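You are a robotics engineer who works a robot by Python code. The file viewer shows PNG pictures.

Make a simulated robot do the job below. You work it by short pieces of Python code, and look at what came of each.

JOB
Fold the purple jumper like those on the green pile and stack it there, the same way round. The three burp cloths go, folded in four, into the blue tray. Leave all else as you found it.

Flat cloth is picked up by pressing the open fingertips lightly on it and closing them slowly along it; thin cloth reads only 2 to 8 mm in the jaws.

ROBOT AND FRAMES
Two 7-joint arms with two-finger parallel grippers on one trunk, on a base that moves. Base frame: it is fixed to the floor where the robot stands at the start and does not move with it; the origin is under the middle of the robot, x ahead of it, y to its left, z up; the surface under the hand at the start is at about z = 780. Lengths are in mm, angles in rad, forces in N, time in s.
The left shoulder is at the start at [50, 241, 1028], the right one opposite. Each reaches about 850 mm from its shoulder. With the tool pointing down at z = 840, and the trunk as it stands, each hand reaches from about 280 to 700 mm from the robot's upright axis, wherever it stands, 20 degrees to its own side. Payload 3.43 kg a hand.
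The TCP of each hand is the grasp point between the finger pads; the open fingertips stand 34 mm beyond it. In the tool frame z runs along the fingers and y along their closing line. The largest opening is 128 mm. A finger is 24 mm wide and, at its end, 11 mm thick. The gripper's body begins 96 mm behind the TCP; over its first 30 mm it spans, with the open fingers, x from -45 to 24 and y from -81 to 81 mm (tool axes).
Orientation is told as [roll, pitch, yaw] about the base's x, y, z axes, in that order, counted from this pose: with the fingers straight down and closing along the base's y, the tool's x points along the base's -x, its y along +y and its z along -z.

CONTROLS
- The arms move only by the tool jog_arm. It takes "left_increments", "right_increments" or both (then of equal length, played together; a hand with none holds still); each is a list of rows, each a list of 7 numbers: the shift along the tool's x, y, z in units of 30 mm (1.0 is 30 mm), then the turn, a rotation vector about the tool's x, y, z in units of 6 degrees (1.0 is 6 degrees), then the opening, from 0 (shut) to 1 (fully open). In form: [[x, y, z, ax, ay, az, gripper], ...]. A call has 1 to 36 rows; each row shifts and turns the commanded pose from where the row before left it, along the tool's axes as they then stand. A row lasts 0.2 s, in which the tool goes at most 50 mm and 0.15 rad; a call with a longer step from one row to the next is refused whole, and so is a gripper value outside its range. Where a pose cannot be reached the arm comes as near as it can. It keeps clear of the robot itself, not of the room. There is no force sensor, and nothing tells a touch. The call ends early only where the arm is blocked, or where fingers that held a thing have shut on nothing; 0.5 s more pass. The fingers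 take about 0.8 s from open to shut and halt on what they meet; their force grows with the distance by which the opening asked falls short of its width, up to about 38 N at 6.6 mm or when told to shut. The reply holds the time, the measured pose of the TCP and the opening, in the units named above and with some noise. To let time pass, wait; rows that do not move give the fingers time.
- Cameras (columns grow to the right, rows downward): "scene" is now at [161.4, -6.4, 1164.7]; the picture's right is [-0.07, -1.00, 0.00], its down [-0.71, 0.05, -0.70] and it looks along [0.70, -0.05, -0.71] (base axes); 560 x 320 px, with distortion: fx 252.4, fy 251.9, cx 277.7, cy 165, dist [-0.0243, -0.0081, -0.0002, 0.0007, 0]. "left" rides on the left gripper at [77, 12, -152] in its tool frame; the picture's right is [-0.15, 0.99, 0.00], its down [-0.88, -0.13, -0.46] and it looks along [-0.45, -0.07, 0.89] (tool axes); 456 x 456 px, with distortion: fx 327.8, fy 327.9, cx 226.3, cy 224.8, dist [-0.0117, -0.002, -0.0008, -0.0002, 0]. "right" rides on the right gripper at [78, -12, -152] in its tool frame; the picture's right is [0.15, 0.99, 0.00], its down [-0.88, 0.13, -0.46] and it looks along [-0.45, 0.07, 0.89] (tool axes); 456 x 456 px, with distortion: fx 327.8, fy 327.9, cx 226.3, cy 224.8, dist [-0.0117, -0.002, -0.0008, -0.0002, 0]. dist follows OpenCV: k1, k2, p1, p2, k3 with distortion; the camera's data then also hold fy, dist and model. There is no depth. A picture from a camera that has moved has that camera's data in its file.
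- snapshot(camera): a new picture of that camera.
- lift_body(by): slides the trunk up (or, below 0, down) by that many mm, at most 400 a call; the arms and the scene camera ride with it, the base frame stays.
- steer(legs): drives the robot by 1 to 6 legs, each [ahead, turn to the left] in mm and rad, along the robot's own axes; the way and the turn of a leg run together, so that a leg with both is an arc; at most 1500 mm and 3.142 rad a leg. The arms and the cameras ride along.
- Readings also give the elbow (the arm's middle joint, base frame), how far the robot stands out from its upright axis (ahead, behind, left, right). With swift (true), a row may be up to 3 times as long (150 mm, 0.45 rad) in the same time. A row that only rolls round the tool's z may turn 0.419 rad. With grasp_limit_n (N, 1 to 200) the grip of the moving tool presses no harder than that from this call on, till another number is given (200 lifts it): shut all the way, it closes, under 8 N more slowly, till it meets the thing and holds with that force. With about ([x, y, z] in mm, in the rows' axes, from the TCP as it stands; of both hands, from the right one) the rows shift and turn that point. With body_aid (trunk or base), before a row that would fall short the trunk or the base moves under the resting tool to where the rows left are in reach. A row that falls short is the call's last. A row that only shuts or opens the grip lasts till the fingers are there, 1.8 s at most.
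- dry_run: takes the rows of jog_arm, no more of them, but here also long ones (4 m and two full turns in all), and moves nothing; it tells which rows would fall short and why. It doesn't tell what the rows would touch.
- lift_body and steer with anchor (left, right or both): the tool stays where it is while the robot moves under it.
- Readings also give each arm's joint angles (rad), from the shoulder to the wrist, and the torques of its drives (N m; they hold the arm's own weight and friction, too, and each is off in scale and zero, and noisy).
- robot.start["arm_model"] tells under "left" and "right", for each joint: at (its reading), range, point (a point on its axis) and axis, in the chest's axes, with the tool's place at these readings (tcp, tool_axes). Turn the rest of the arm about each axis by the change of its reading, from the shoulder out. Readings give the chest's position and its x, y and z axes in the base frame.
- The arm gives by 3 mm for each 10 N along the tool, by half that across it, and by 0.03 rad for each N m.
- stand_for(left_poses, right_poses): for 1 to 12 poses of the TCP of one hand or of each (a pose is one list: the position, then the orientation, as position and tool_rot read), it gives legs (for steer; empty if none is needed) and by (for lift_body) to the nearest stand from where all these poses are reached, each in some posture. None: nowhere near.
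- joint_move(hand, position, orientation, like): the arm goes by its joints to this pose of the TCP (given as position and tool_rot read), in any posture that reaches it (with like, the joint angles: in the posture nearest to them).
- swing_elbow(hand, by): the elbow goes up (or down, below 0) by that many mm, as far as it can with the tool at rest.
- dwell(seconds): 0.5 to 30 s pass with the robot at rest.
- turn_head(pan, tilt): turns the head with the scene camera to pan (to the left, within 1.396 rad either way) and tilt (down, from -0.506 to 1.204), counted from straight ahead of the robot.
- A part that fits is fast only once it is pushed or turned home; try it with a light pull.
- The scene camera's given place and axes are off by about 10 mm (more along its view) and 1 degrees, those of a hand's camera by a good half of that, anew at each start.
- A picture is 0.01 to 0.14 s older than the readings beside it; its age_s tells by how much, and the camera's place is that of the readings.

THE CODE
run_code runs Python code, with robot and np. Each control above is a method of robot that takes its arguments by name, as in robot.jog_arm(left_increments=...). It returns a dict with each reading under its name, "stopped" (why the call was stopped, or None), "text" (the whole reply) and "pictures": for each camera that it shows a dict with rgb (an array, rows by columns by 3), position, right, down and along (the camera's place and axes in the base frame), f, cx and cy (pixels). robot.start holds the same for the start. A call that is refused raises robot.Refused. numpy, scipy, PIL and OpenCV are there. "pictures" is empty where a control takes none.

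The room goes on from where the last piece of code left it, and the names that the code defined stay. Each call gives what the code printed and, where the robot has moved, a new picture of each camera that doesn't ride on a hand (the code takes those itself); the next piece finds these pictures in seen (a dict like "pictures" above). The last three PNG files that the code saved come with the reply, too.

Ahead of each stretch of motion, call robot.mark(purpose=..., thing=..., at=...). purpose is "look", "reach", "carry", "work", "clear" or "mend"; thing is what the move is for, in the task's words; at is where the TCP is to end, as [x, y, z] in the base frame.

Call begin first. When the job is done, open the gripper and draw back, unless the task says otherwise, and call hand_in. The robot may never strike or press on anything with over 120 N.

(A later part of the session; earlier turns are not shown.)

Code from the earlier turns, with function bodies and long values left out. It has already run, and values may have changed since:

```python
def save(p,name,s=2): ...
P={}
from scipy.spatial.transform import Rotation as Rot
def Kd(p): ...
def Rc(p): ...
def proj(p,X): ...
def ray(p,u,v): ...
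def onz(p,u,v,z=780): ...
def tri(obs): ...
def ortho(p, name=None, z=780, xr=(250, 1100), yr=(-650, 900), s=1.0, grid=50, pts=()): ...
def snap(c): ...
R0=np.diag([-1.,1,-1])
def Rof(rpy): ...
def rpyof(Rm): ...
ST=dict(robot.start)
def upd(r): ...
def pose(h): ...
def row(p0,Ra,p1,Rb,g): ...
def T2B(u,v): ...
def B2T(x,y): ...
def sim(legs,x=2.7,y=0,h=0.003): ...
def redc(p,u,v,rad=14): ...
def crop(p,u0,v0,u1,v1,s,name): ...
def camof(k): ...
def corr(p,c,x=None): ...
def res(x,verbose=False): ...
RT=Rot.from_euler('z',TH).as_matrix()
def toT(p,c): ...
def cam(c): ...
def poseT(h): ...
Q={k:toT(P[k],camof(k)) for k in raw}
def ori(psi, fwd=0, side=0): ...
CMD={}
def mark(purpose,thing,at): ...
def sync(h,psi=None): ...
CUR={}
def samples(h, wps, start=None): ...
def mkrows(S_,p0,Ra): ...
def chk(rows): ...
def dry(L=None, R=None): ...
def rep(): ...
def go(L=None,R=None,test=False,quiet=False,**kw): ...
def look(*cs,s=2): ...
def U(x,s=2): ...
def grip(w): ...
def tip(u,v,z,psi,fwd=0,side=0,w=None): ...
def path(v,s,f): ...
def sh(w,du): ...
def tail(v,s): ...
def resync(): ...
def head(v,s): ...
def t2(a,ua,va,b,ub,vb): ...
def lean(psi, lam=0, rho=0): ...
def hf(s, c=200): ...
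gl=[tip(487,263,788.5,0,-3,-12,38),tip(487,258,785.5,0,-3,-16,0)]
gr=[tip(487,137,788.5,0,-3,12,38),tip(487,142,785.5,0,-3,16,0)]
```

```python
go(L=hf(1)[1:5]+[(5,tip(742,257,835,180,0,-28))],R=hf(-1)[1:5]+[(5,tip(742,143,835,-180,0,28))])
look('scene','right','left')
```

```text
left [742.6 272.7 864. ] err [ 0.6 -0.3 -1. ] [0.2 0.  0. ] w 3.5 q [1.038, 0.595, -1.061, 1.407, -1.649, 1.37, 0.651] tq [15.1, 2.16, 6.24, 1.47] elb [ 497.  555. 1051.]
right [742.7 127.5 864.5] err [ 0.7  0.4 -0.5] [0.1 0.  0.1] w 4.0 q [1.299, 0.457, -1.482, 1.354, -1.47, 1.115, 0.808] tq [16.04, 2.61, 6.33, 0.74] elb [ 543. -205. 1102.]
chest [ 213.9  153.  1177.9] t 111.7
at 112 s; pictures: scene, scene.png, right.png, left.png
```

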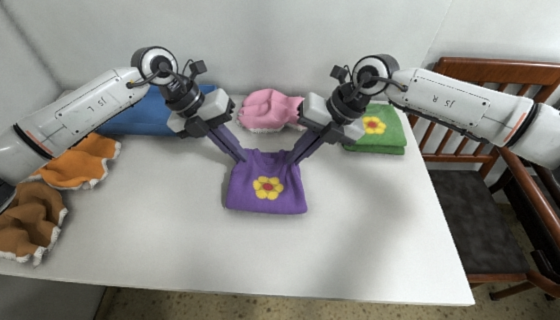

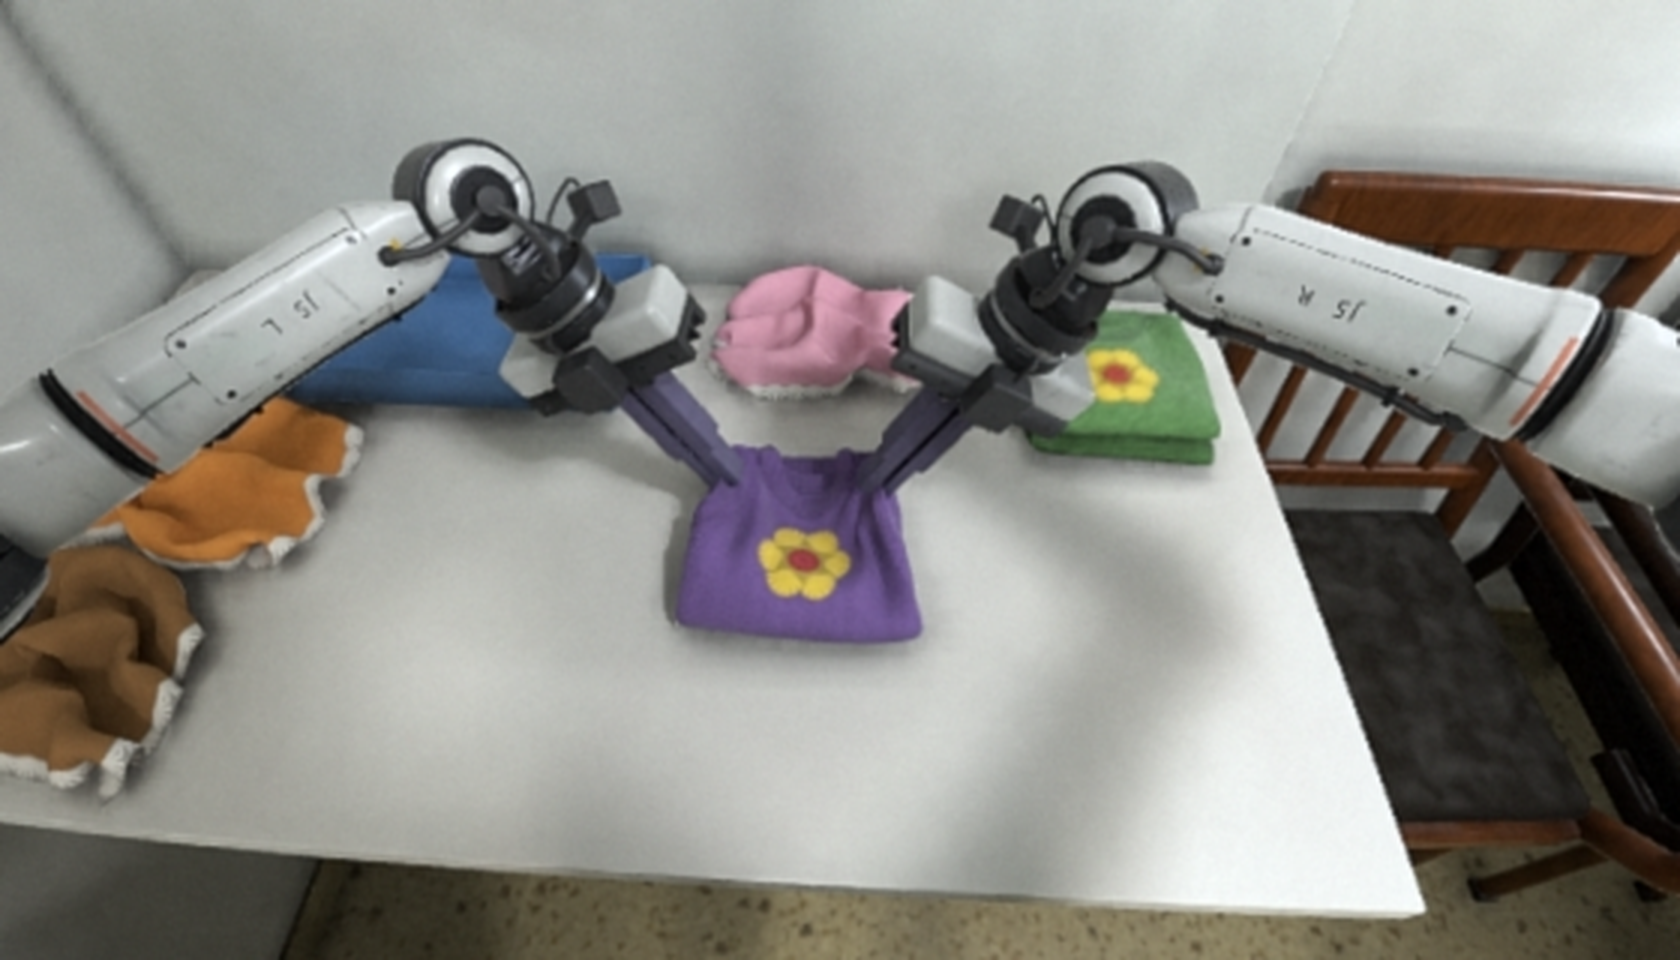

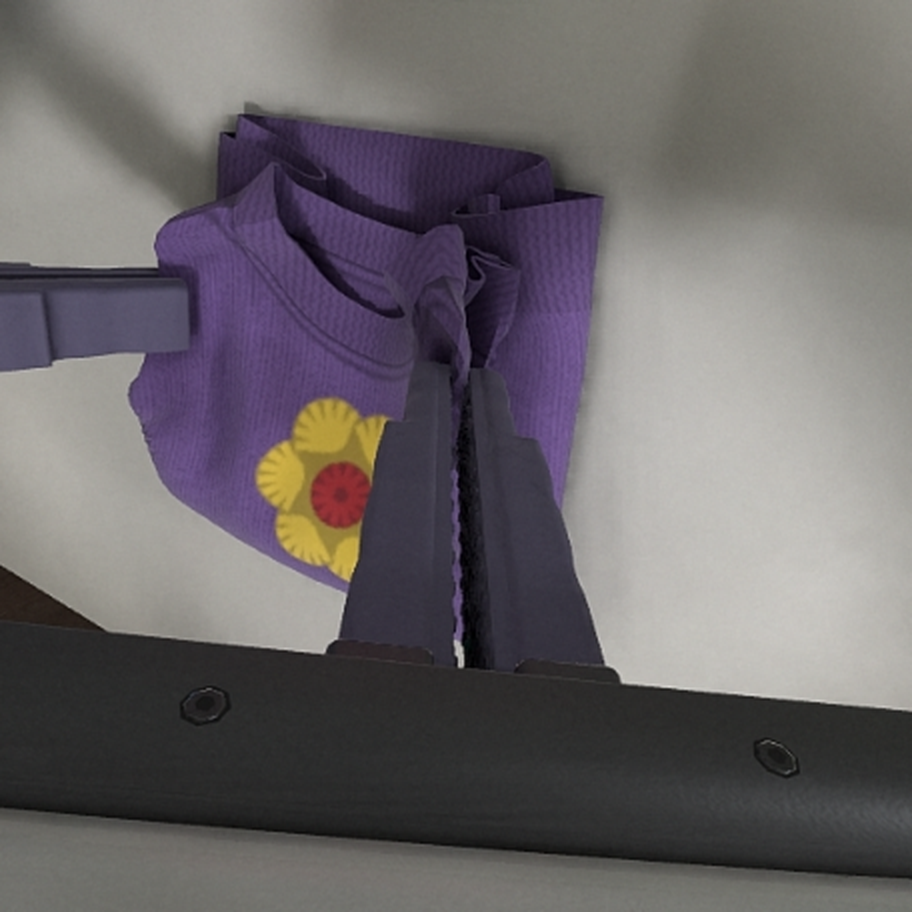

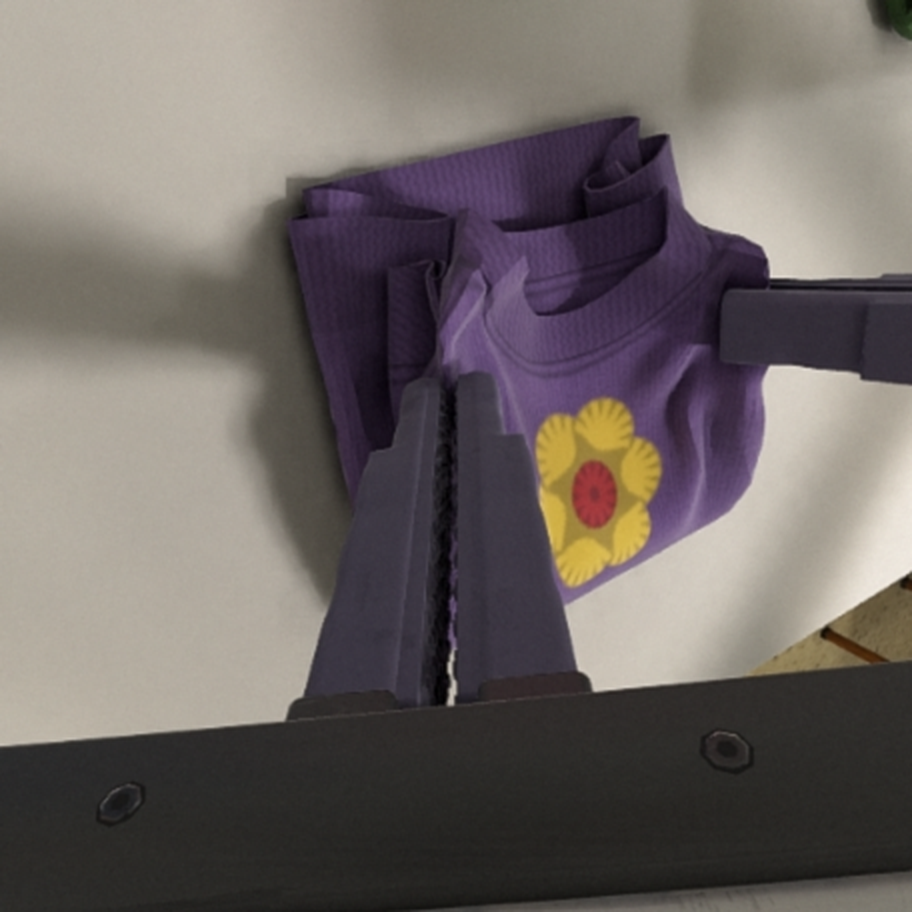

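```python
go(L=[(5,tip(764,265,804,180,0,-22))],R=[(5,tip(764,141,804,-180,0,22))])
look('scene','right','left'); ortho(Q['s'],'o1.png',z=805,xr=(560,860),yr=(50,350),s=3.5,grid=20);
```

```text
left [764.5 277.4 834.4] err [ 0.5 -0.3 -1.1] [-0.2  0.1  0.2] w 3.5 q [1.073, 0.506, -1.121, 1.251, -1.723, 1.377, 0.613] tq [14.66, 2.7, 6.38, 2.27] elb [ 512.  530. 1052.]
right [764.1 128.6 834.9] err [ 0.1  0.3 -0.6] [0.2 0.2 0.1] w 4.0 q [1.302, 0.335, -1.527, 1.168, -1.506, 1.152, 0.766] tq [17.22, 2.63, 5.9, 0.44] elb [ 554. -170. 1099.]
chest [ 213.7  153.1 1177.9] t 113.5
at 114 s; pictures: scene, right.png, left.png, o1.png
```

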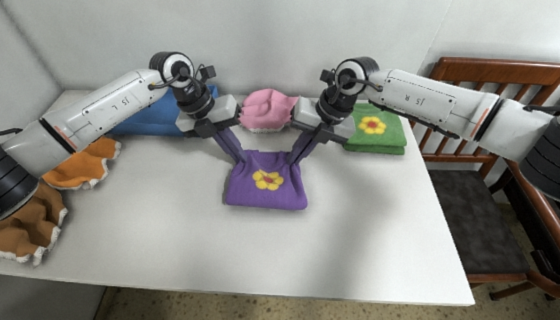

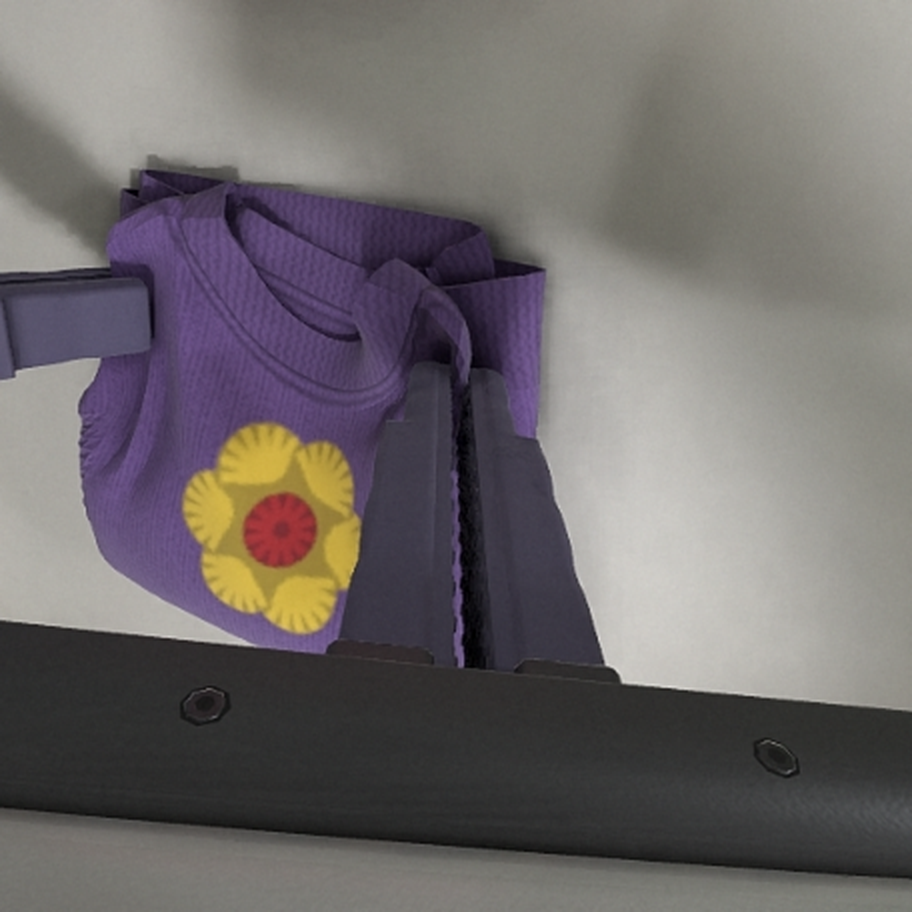

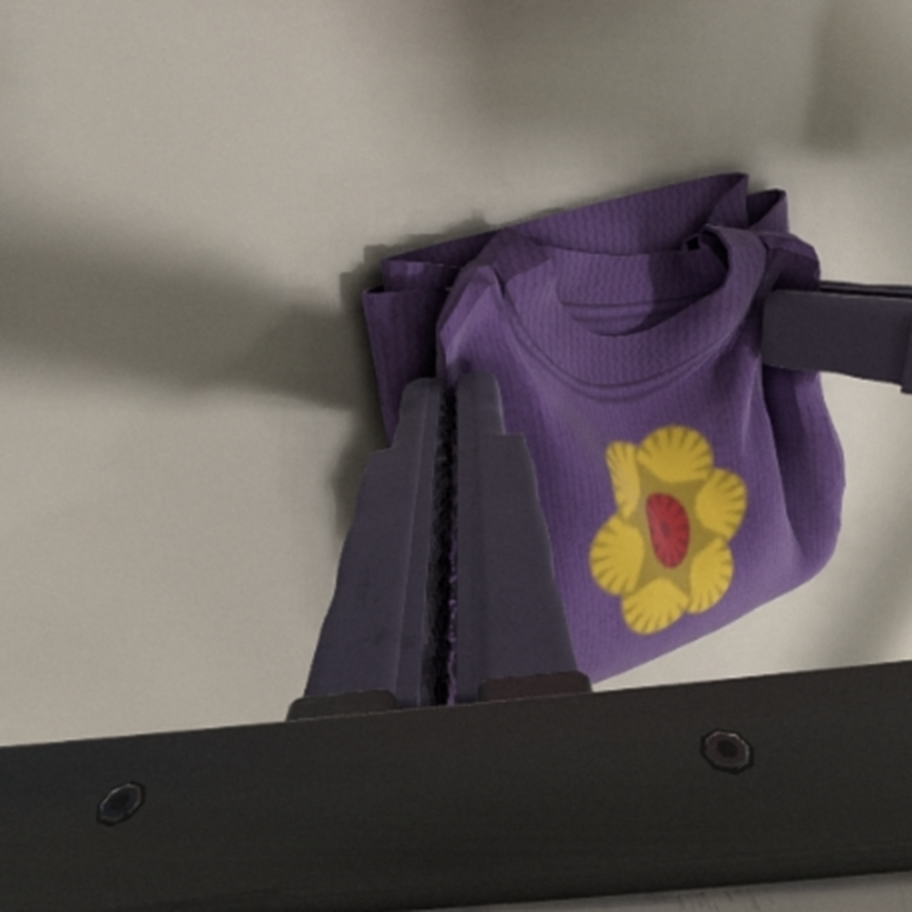

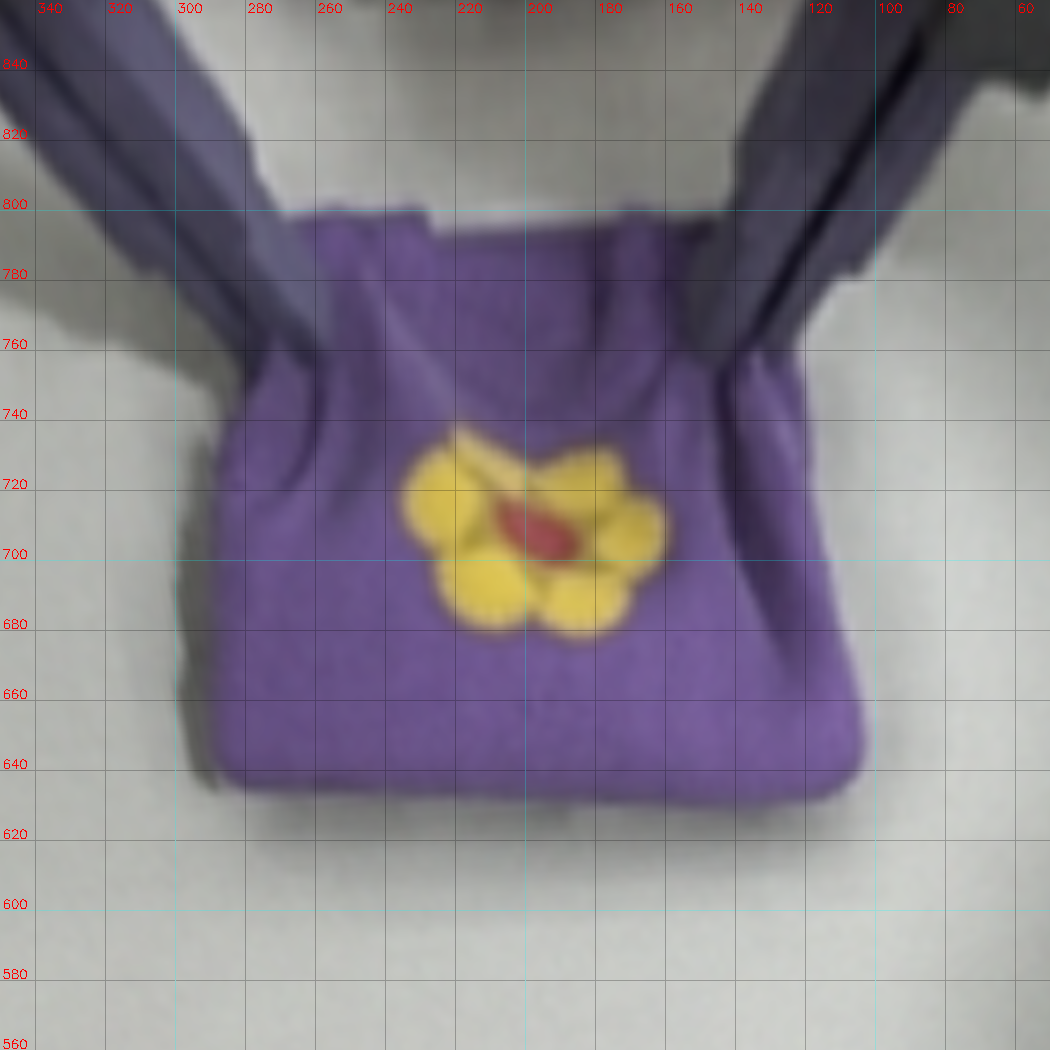

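```python
go(L=[(2,tip(773,265,803,180,0,-22))],R=[(2,tip(773,141,803,-180,0,22))],quiet=True)
mark('reach','the folded purple jumper, by all layers at its open end',tip(768,269,789,180,0,-14)[:3])
go(L=[(4,tip(771,269,813,180,0,-17,42)),(4,tip(768,269,789,180,0,-14,42))],R=[(4,tip(771,137,813,-180,0,17,42)),(4,tip(768,137,789,-180,0,14,42))])
look('scene','right','left')
```

```text
left [768.6 277.2 821.4] err [ 0.6 -0.  -0.6] [-0.2 -0.   0.3] w 41.8 q [1.117, 0.442, -1.199, 1.208, -1.817, 1.415, 0.675] tq [15.07, 1.97, 5.73, 1.7] elb [ 525.  511. 1058.]
right [768.5 129.1 821.9] err [ 0.5  0.3 -0.1] [0.3 0.1 0. ] w 42.0 q [1.333, 0.237, -1.592, 1.079, -1.566, 1.211, 0.817] tq [16.26, 1.71, 5.19, 0.16] elb [ 563. -141. 1106.]
chest [ 213.6  153.2 1178. ] t 116.7
at 117 s; pictures: scene, scene.png, right.png, left.png
```

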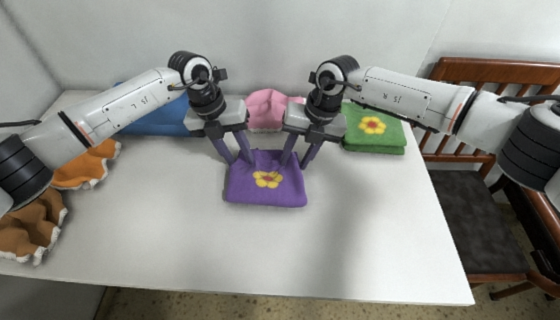

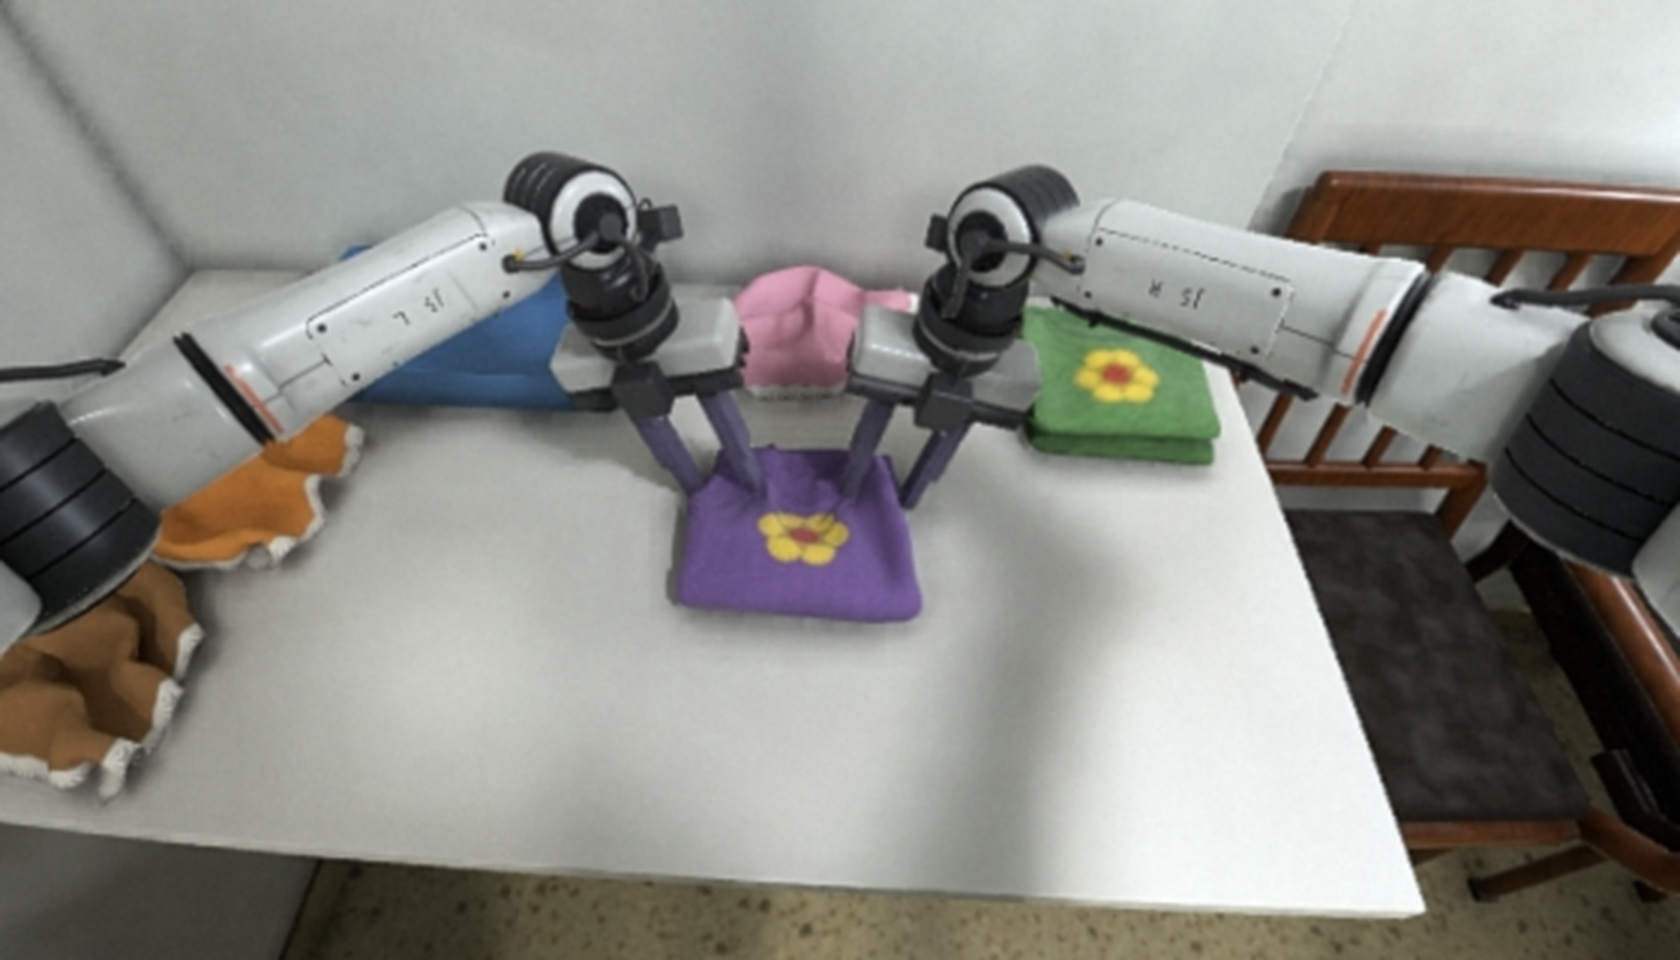

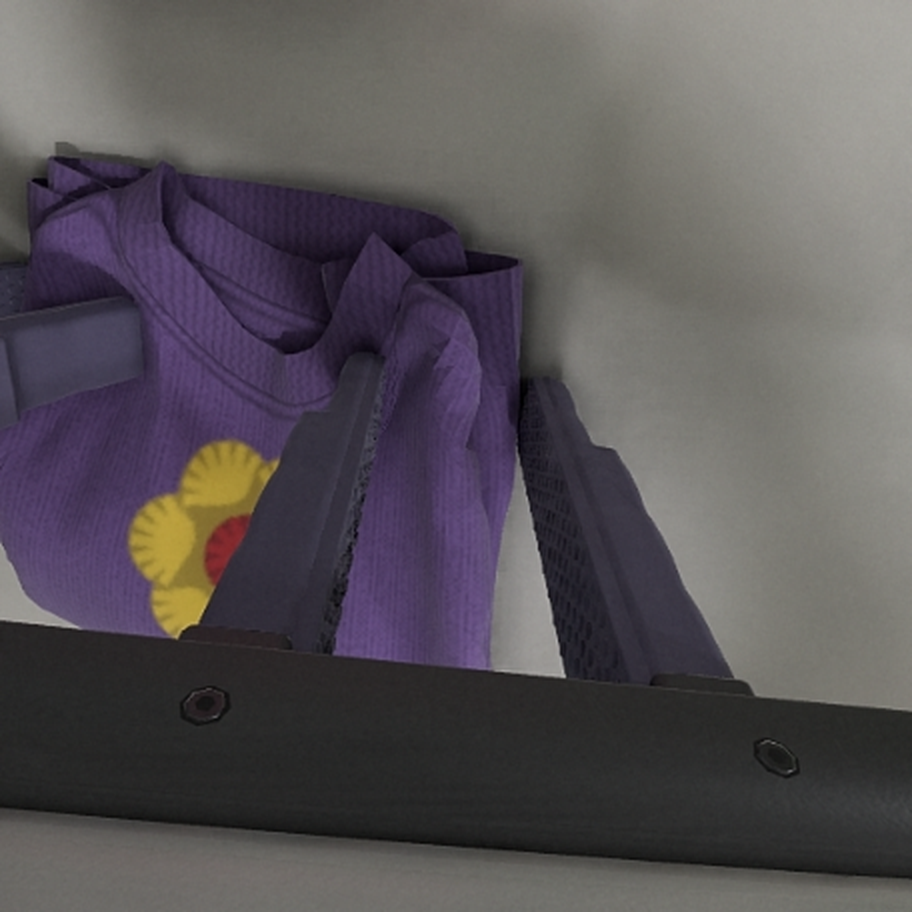

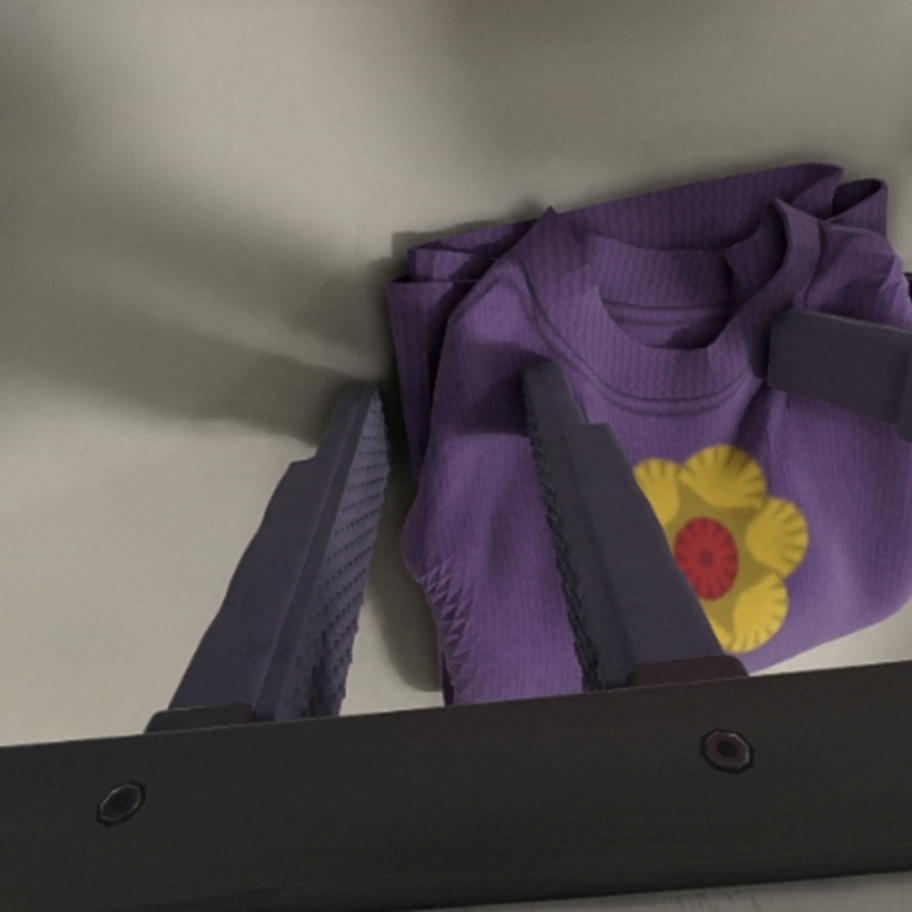

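```python
import re
def probe(h,v,z):
    sg=1 if h=='left' else -1
    ch=RT.T@ST['chest position']
    w=[[620,ch[1]+sg*300,900,sg*90,0,0,0],[560,ch[1]+v,850,sg*90,-30,0,0]]+[tip(ch[0]+x,ch[1]+v,z,sg*90,-55,0,0) for x in (260,220,180,140,100,60)]
    t=robot.dry_run(**{h+'_increments':mkrows(samples(h,[(1,s) for s in w]),*CMD[h])})['text']
    m=re.search(r'\(row (\d+): ([^;]*); short by ([\d.]+)',t)
    print(h,v,z,(m.group(2),[0,0,0,260,220,180,140,100,60][int(m.group(1))]+float(m.group(3))) if m else t)
for v in(0,60,120,170):
    for z in(740,785): probe('left',v,z)
# chair top rail's left corner, seen from two stands
print(tri([(Q['s'],U(1325,3),U(172,3)),(Q['scene'],U(1440,3),U(95,3))]))
print(tri([(Q['s'],U(1495,3),U(430,3)),(Q['scene1'],U(1597,3),U(372,3)),(Q['scene'],U(1628,3),U(432,3))]))
for u in(980,1020,1055): 
    r_=ray(Q['s'],U(1325,3),U(172,3)); o_=Q['s']['position']; print(o_+r_*(u-o_[0])/r_[0])
```

```text
left 0 740 ("the arm would meet the robot's body", 125.0)
left 0 785 ("the arm would meet the robot's body", 125.0)
left 60 740 ("the arm would meet the robot's body", 125.0)
left 60 785 ("the arm would meet the robot's body", 125.0)
left 120 740 ("the arm would meet the robot's body", 125.0)
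left 120 785 ("the arm would meet the robot's body", 125.0)
left 170 740 ("the arm would meet the robot's body", 125.0)
left 170 785 ("the arm would meet the robot's body", 124.0)
(array([1121.90426753, -310.9660303 ,  908.75501216]), [array([ 0.3, -0.2]), array([-0.3,  0.2])])
(array([1091.95969526, -703.2624774 ,  575.33156177]), [array([-0.4,  0.1]), array([-0.1,  0.1]), array([ 0.6, -0.2])])
[ 980.         -222.07996827  983.17558006]
[1020.         -246.92863772  962.03132875]
[1055.         -268.67122349  943.53010886]
at 117 s; pictures: scene
```

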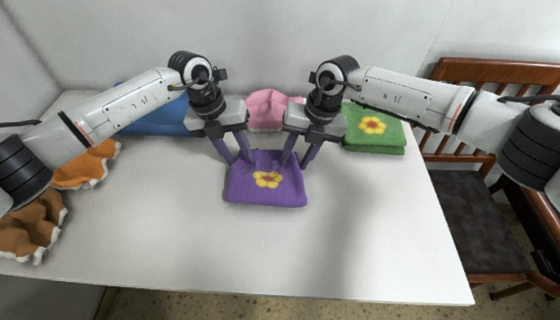

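```python
go(L=[(7,tip(768,261,786.5,180,0,-17,0))],R=[(7,tip(768,145,786.5,-180,0,17,0))])
mark('carry','the folded purple jumper to the green pile',tip(947,-12,845,180,20,-18)[:3])
go(L=[(4,tip(768,261,835,180,4,-20))],R=[(4,tip(768,145,835,-180,4,20))])
look('scene','right','left')
```

```text
left [768.7 271.2 821.1] err [0.7 0.3 2.1] [-0.   0.1  0.2] w 7.0 q [1.101, 0.443, -1.178, 1.197, -1.789, 1.391, 0.648] tq [11.62, 1.62, 4.53, 0.8] elb [ 522.  511. 1054.]
right [768.2 135.2 822.2] err [0.2 0.2 3.2] [0.4 0.  0. ] w 7.2 q [1.314, 0.251, -1.567, 1.084, -1.548, 1.18, 0.792] tq [13.66, 2.12, 3.87, -0.31] elb [ 560. -145. 1101.]
chest [ 212.7  152.9 1178. ] t 118.7
left [765.6 272.5 865.9] err [-0.  -0.1 -1. ] [ 0.   0.4 -0. ] w 7.0 q [1.119, 0.532, -1.133, 1.367, -1.772, 1.395, 0.728] tq [15.5, 1.94, 6.81, 1.58] elb [ 515.  537. 1065.]
right [765.6 134.3 866.9] err [0.  0.9 0. ] [-0.3  0.  -0.2] w 7.0 q [1.374, 0.353, -1.545, 1.283, -1.581, 1.159, 0.916] tq [17.14, 2.27, 6.5, -0.18] elb [ 558. -175. 1120.]
chest [ 213.7  153.1 1177.9] t 120.1
at 121 s; pictures: scene, scene.png, right.png, left.png
```

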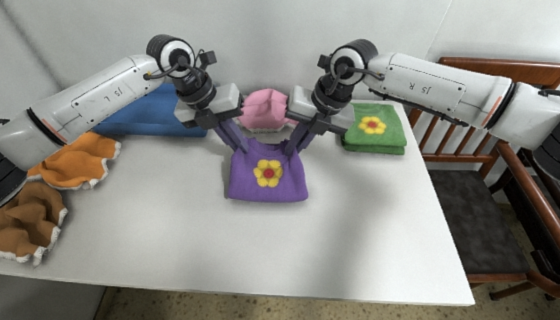

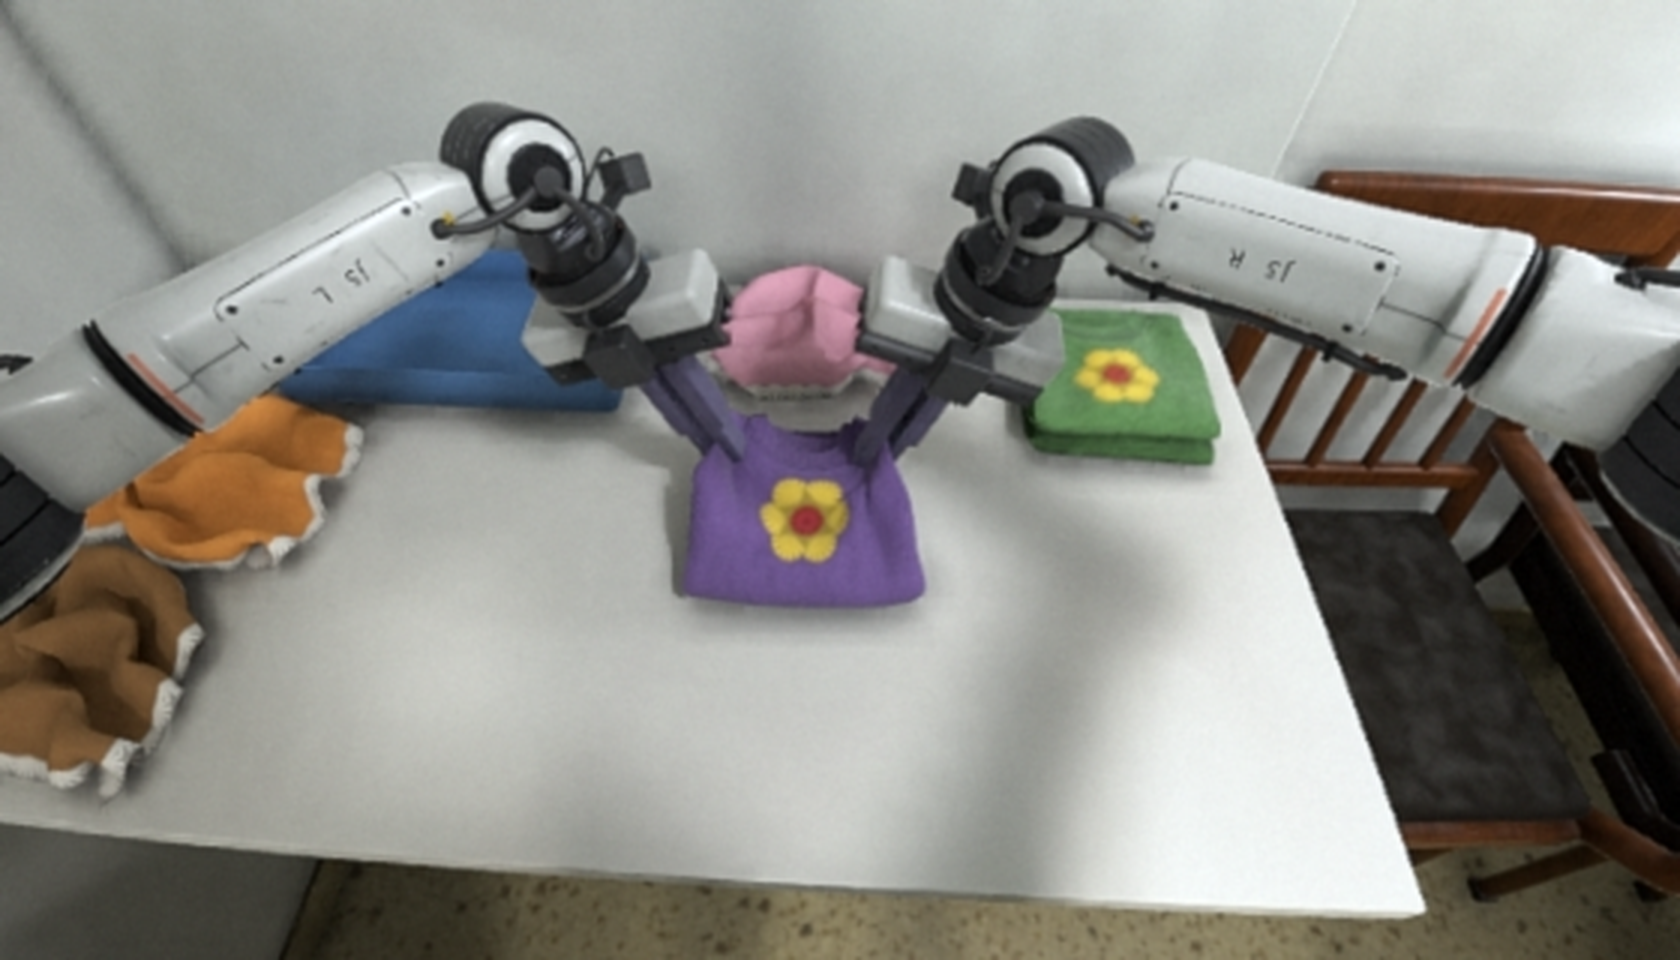

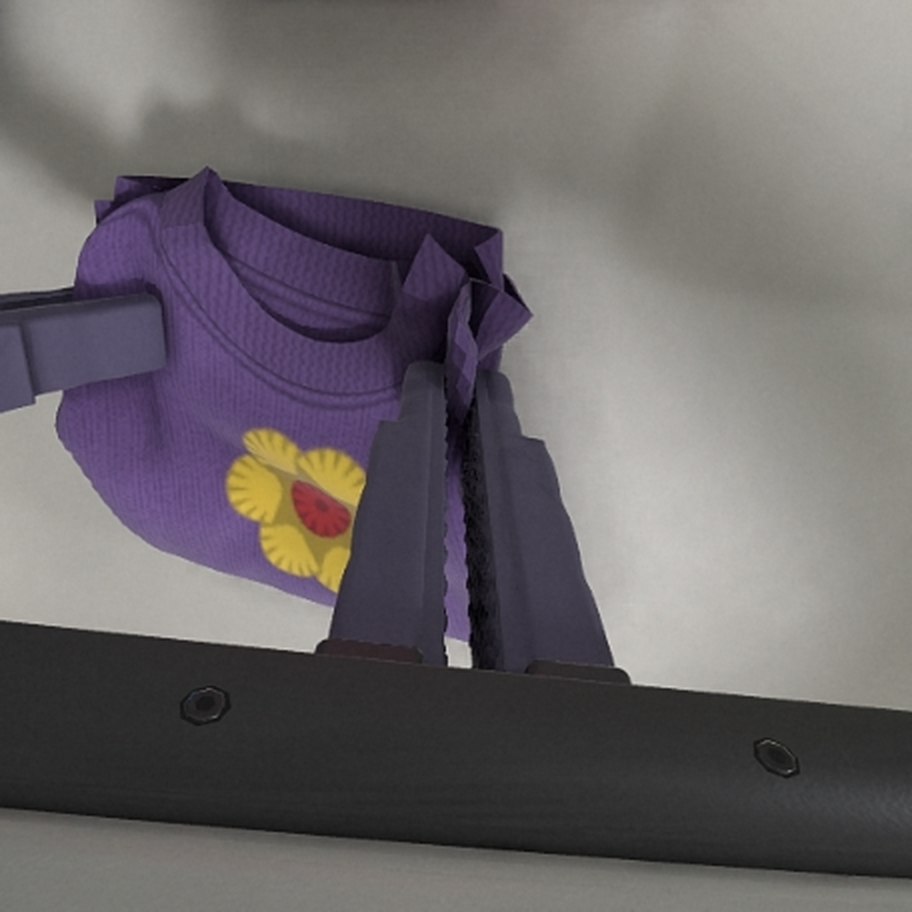

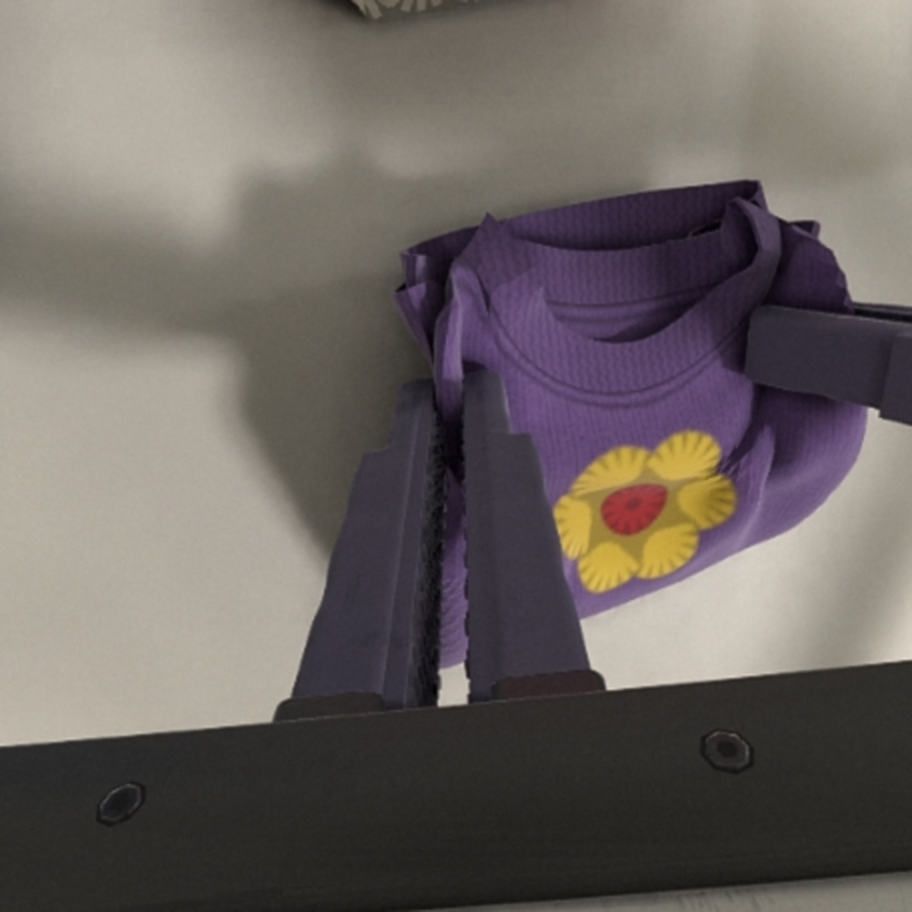

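```python
def basenow():
    c=RT.T@ST['chest position']; ax=RT.T@np.array(ST['chest axes'][0]); return c[:2],np.arctan2(ax[1],ax[0])
def after(legs):
    c,h=basenow(); c=c.copy()
    for d,a in legs:
        for i in range(20):
            c+=d/20*np.array([np.cos(h+a/40),np.sin(h+a/40)]); h+=a/20
    return c,h
def virt(s,legs,dz=0):
    c0,h0=basenow(); c1,h1=after(legs); Z=Rot.from_euler('z',h0-h1)
    p=Z.apply(np.array(s[:3])-np.r_[c1,dz])+np.r_[c0,0]
    a,b,c=(Z*Rot.from_matrix(ori(*s[3:6])@R0)).as_euler('XYZ',degrees=True); c+=360*round((s[3]-c)/360)
    return [*p,c,-b,a,s[6] if len(s)>6 else None]
def resync():
    for h in('left','right'):
        p_,R_=poseT(h); a,b,c=Rot.from_matrix(R_@R0).as_euler('XYZ',degrees=True); c+=360*round((CUR[h][3]-c)/360)
        CUR[h][:6]=[*p_,c,-b,a]; CMD[h]=(p_.copy(),R_.copy())
def pl(s,f): return [tip(870,-70+s*58,985,s*180,f+5,-s*20),tip(920,-70+s*58,900,s*180,f+3,-s*20),tip(950,-70+s*58,845,s*180,f,-s*20)]
for legs in([[66,-0.22]],[[66,-0.17]]):
  for f in(18,26):
    print(legs,f,after(legs)); dry(L=[virt(s,legs) for s in pl(1,f)],R=[virt(s,legs) for s in pl(-1,f)])
```

```text
[[66, -0.22]] 18 (array([279.21378838, 146.14243238]), np.float64(-0.2158861501694665))
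every row is in reach
[[66, -0.22]] 26 (array([279.21378838, 146.14243238]), np.float64(-0.2158861501694665))
every row is in reach
[[66, -0.17]] 18 (array([279.42060318, 147.77757957]), np.float64(-0.16588615016946653))
every row is in reach
[[66, -0.17]] 26 (array([279.42060318, 147.77757957]), np.float64(-0.16588615016946653))
every row is in reach
at 121 s; pictures: scene
```

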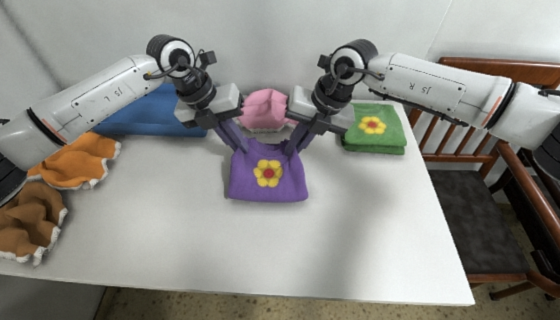

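```python
go(L=[(9,tip(785,261,975,180,22,-20))],R=[(9,tip(785,145,975,-180,22,20))],quiet=True)
r=upd(robot.steer(legs=[[66,-0.17]])); print(r['stopped']); resync(); rep()
look('scene')
```

```text
None
left [ 852.1  169.9 1002.9] err [0. 0. 0.] [0. 0. 0.] w 7.0 q [1.262, 0.649, -1.054, 1.728, -1.908, 1.429, 1.031] tq [13.9, 2.46, 7.35, 0.43] elb [ 643.  508. 1110.]
right [ 828.3   34.3 1003.1] err [0. 0. 0.] [0. 0. 0.] w 7.0 q [1.609, 0.473, -1.527, 1.639, -1.775, 1.173, 1.285] tq [16.07, 1.91, 7.03, -1.28] elb [ 550. -266. 1190.]
chest [ 280.6  147.9 1178.6] t 124.4
at 125 s; pictures: scene, scene.png
```

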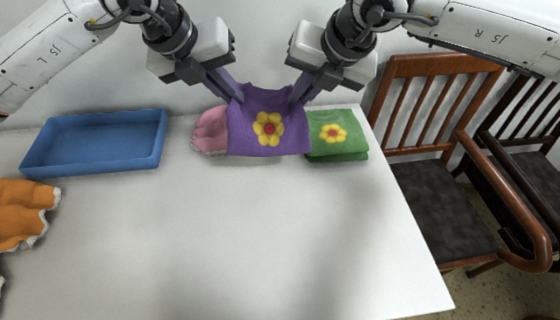

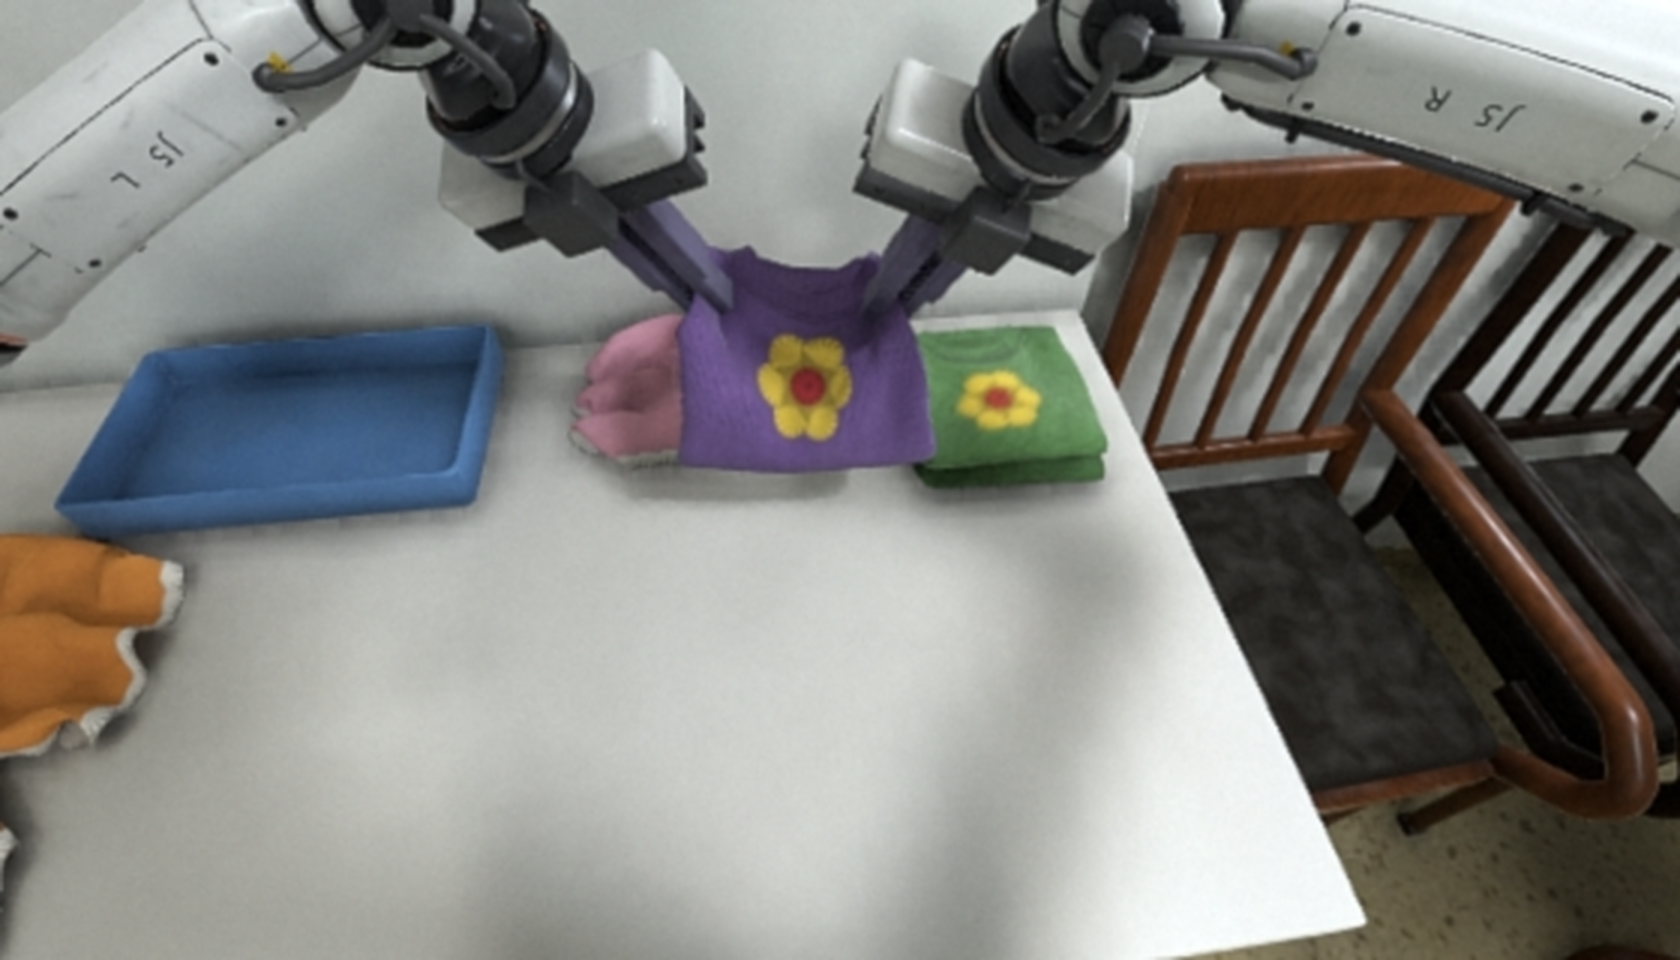

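```python
def tipof(h): p_,R_=poseT(h); return p_+34*R_[:,2]
c=(tipof('left')+tipof('right'))/2; print(c,tipof('left'),tipof('right'))
r_=ray(Q['s'],U(805,3),U(470,3)); o_=Q['s']['position']
for z in(830,845,860,875,890): X=o_+r_*(z-o_[2])/r_[2]; print(X.round(),np.linalg.norm(X-c).round())
print(tri([(Q['s'],U(1175,3),U(168,3)),(toT(P['scene1'],'scene'),U(1490,3),U(35,3))]))
ortho(Q['s'],'o2.png',z=828,xr=(750,1080),yr=(-230,80),s=3,grid=20);
```

```text
[852.69262628 100.06547202 973.35755338] [862.7916925  157.20321281 973.22316115] [842.59356006  42.92773123 973.4919456 ]
[825. 101. 830.] 146.0
[813. 102. 845.] 134.0
[800. 103. 860.] 125.0
[788. 103. 875.] 118.0
[776. 104. 890.] 113.0
(array([1009.98630317, -258.09528194,  959.75153162]), [array([5.3, 3.6]), array([-6.5, -4.9])])
at 125 s; pictures: o2.png
```

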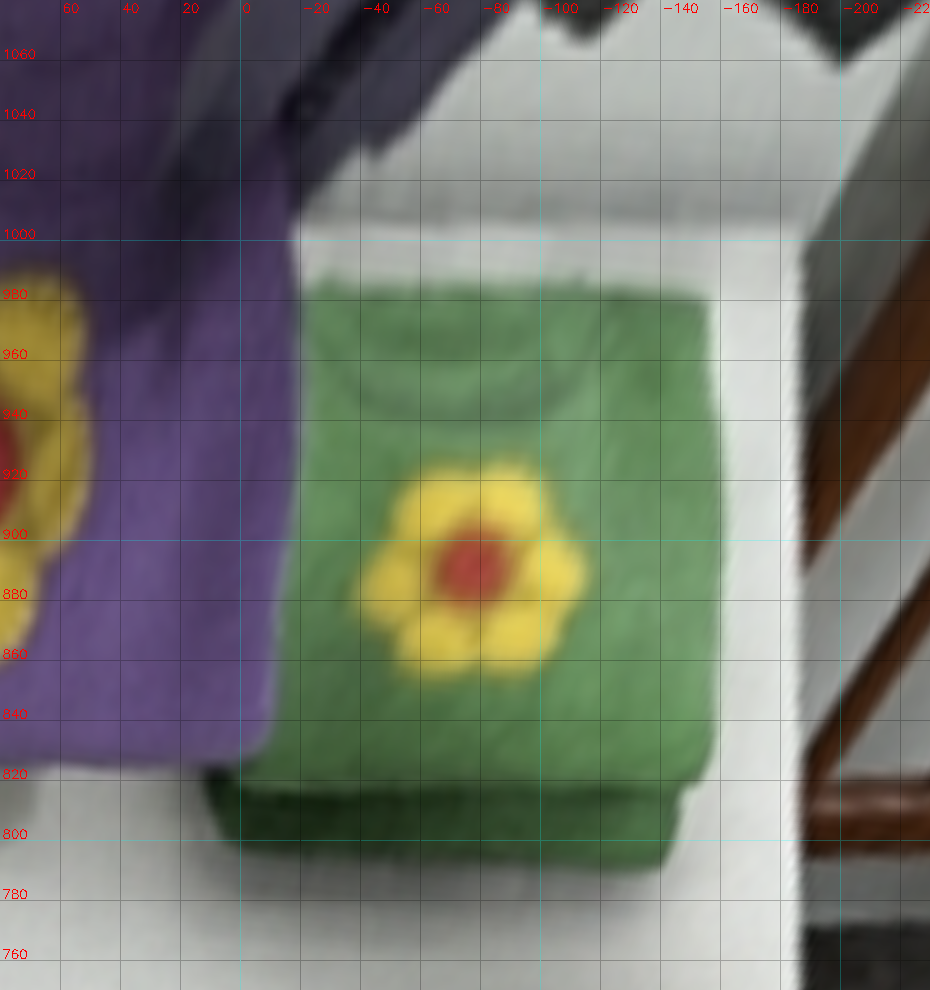

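```python
def pl(s,c=-73): return [(10,tip(866,c+s*58,975,s*180,22,-s*20)),(3,tip(872,c+s*58,950,s*180,22,-s*20)),(4,tip(912,c+s*58,908,s*180,21,-s*20)),(4,tip(940,c+s*58,868,s*180,19,-s*20)),(3,tip(951,c+s*58,843,s*180,17,-s*20))]
go(L=pl(1),R=pl(-1))
look('scene','right','left'); ortho(Q['s'],'o2.png',z=845,xr=(750,1080),yr=(-230,80),s=3,grid=20);
```

```text
left [940.9  -3.7 875.2] err [-0.2  0.2  1.6] [-0.4  0.   0. ] w 7.0 q [1.286, -0.096, -1.19, 0.606, -2.047, 1.1, 0.867] tq [15.75, -0.09, 3.8, 1.79] elb [ 654.  281. 1100.]
right [ 940.3 -142.   876.4] err [-0.7  0.1  2.8] [ 0.2 -0.5 -0.1] w 7.0 q [1.372, 0.291, -1.395, 0.52, -1.417, 1.148, 0.016] tq [16.82, 2.44, 2.45, 0.36] elb [ 572. -216. 1123.]
chest [ 279.7  148.3 1178.8] t 130.5
at 130 s; pictures: scene, right.png, left.png, o2.png
```

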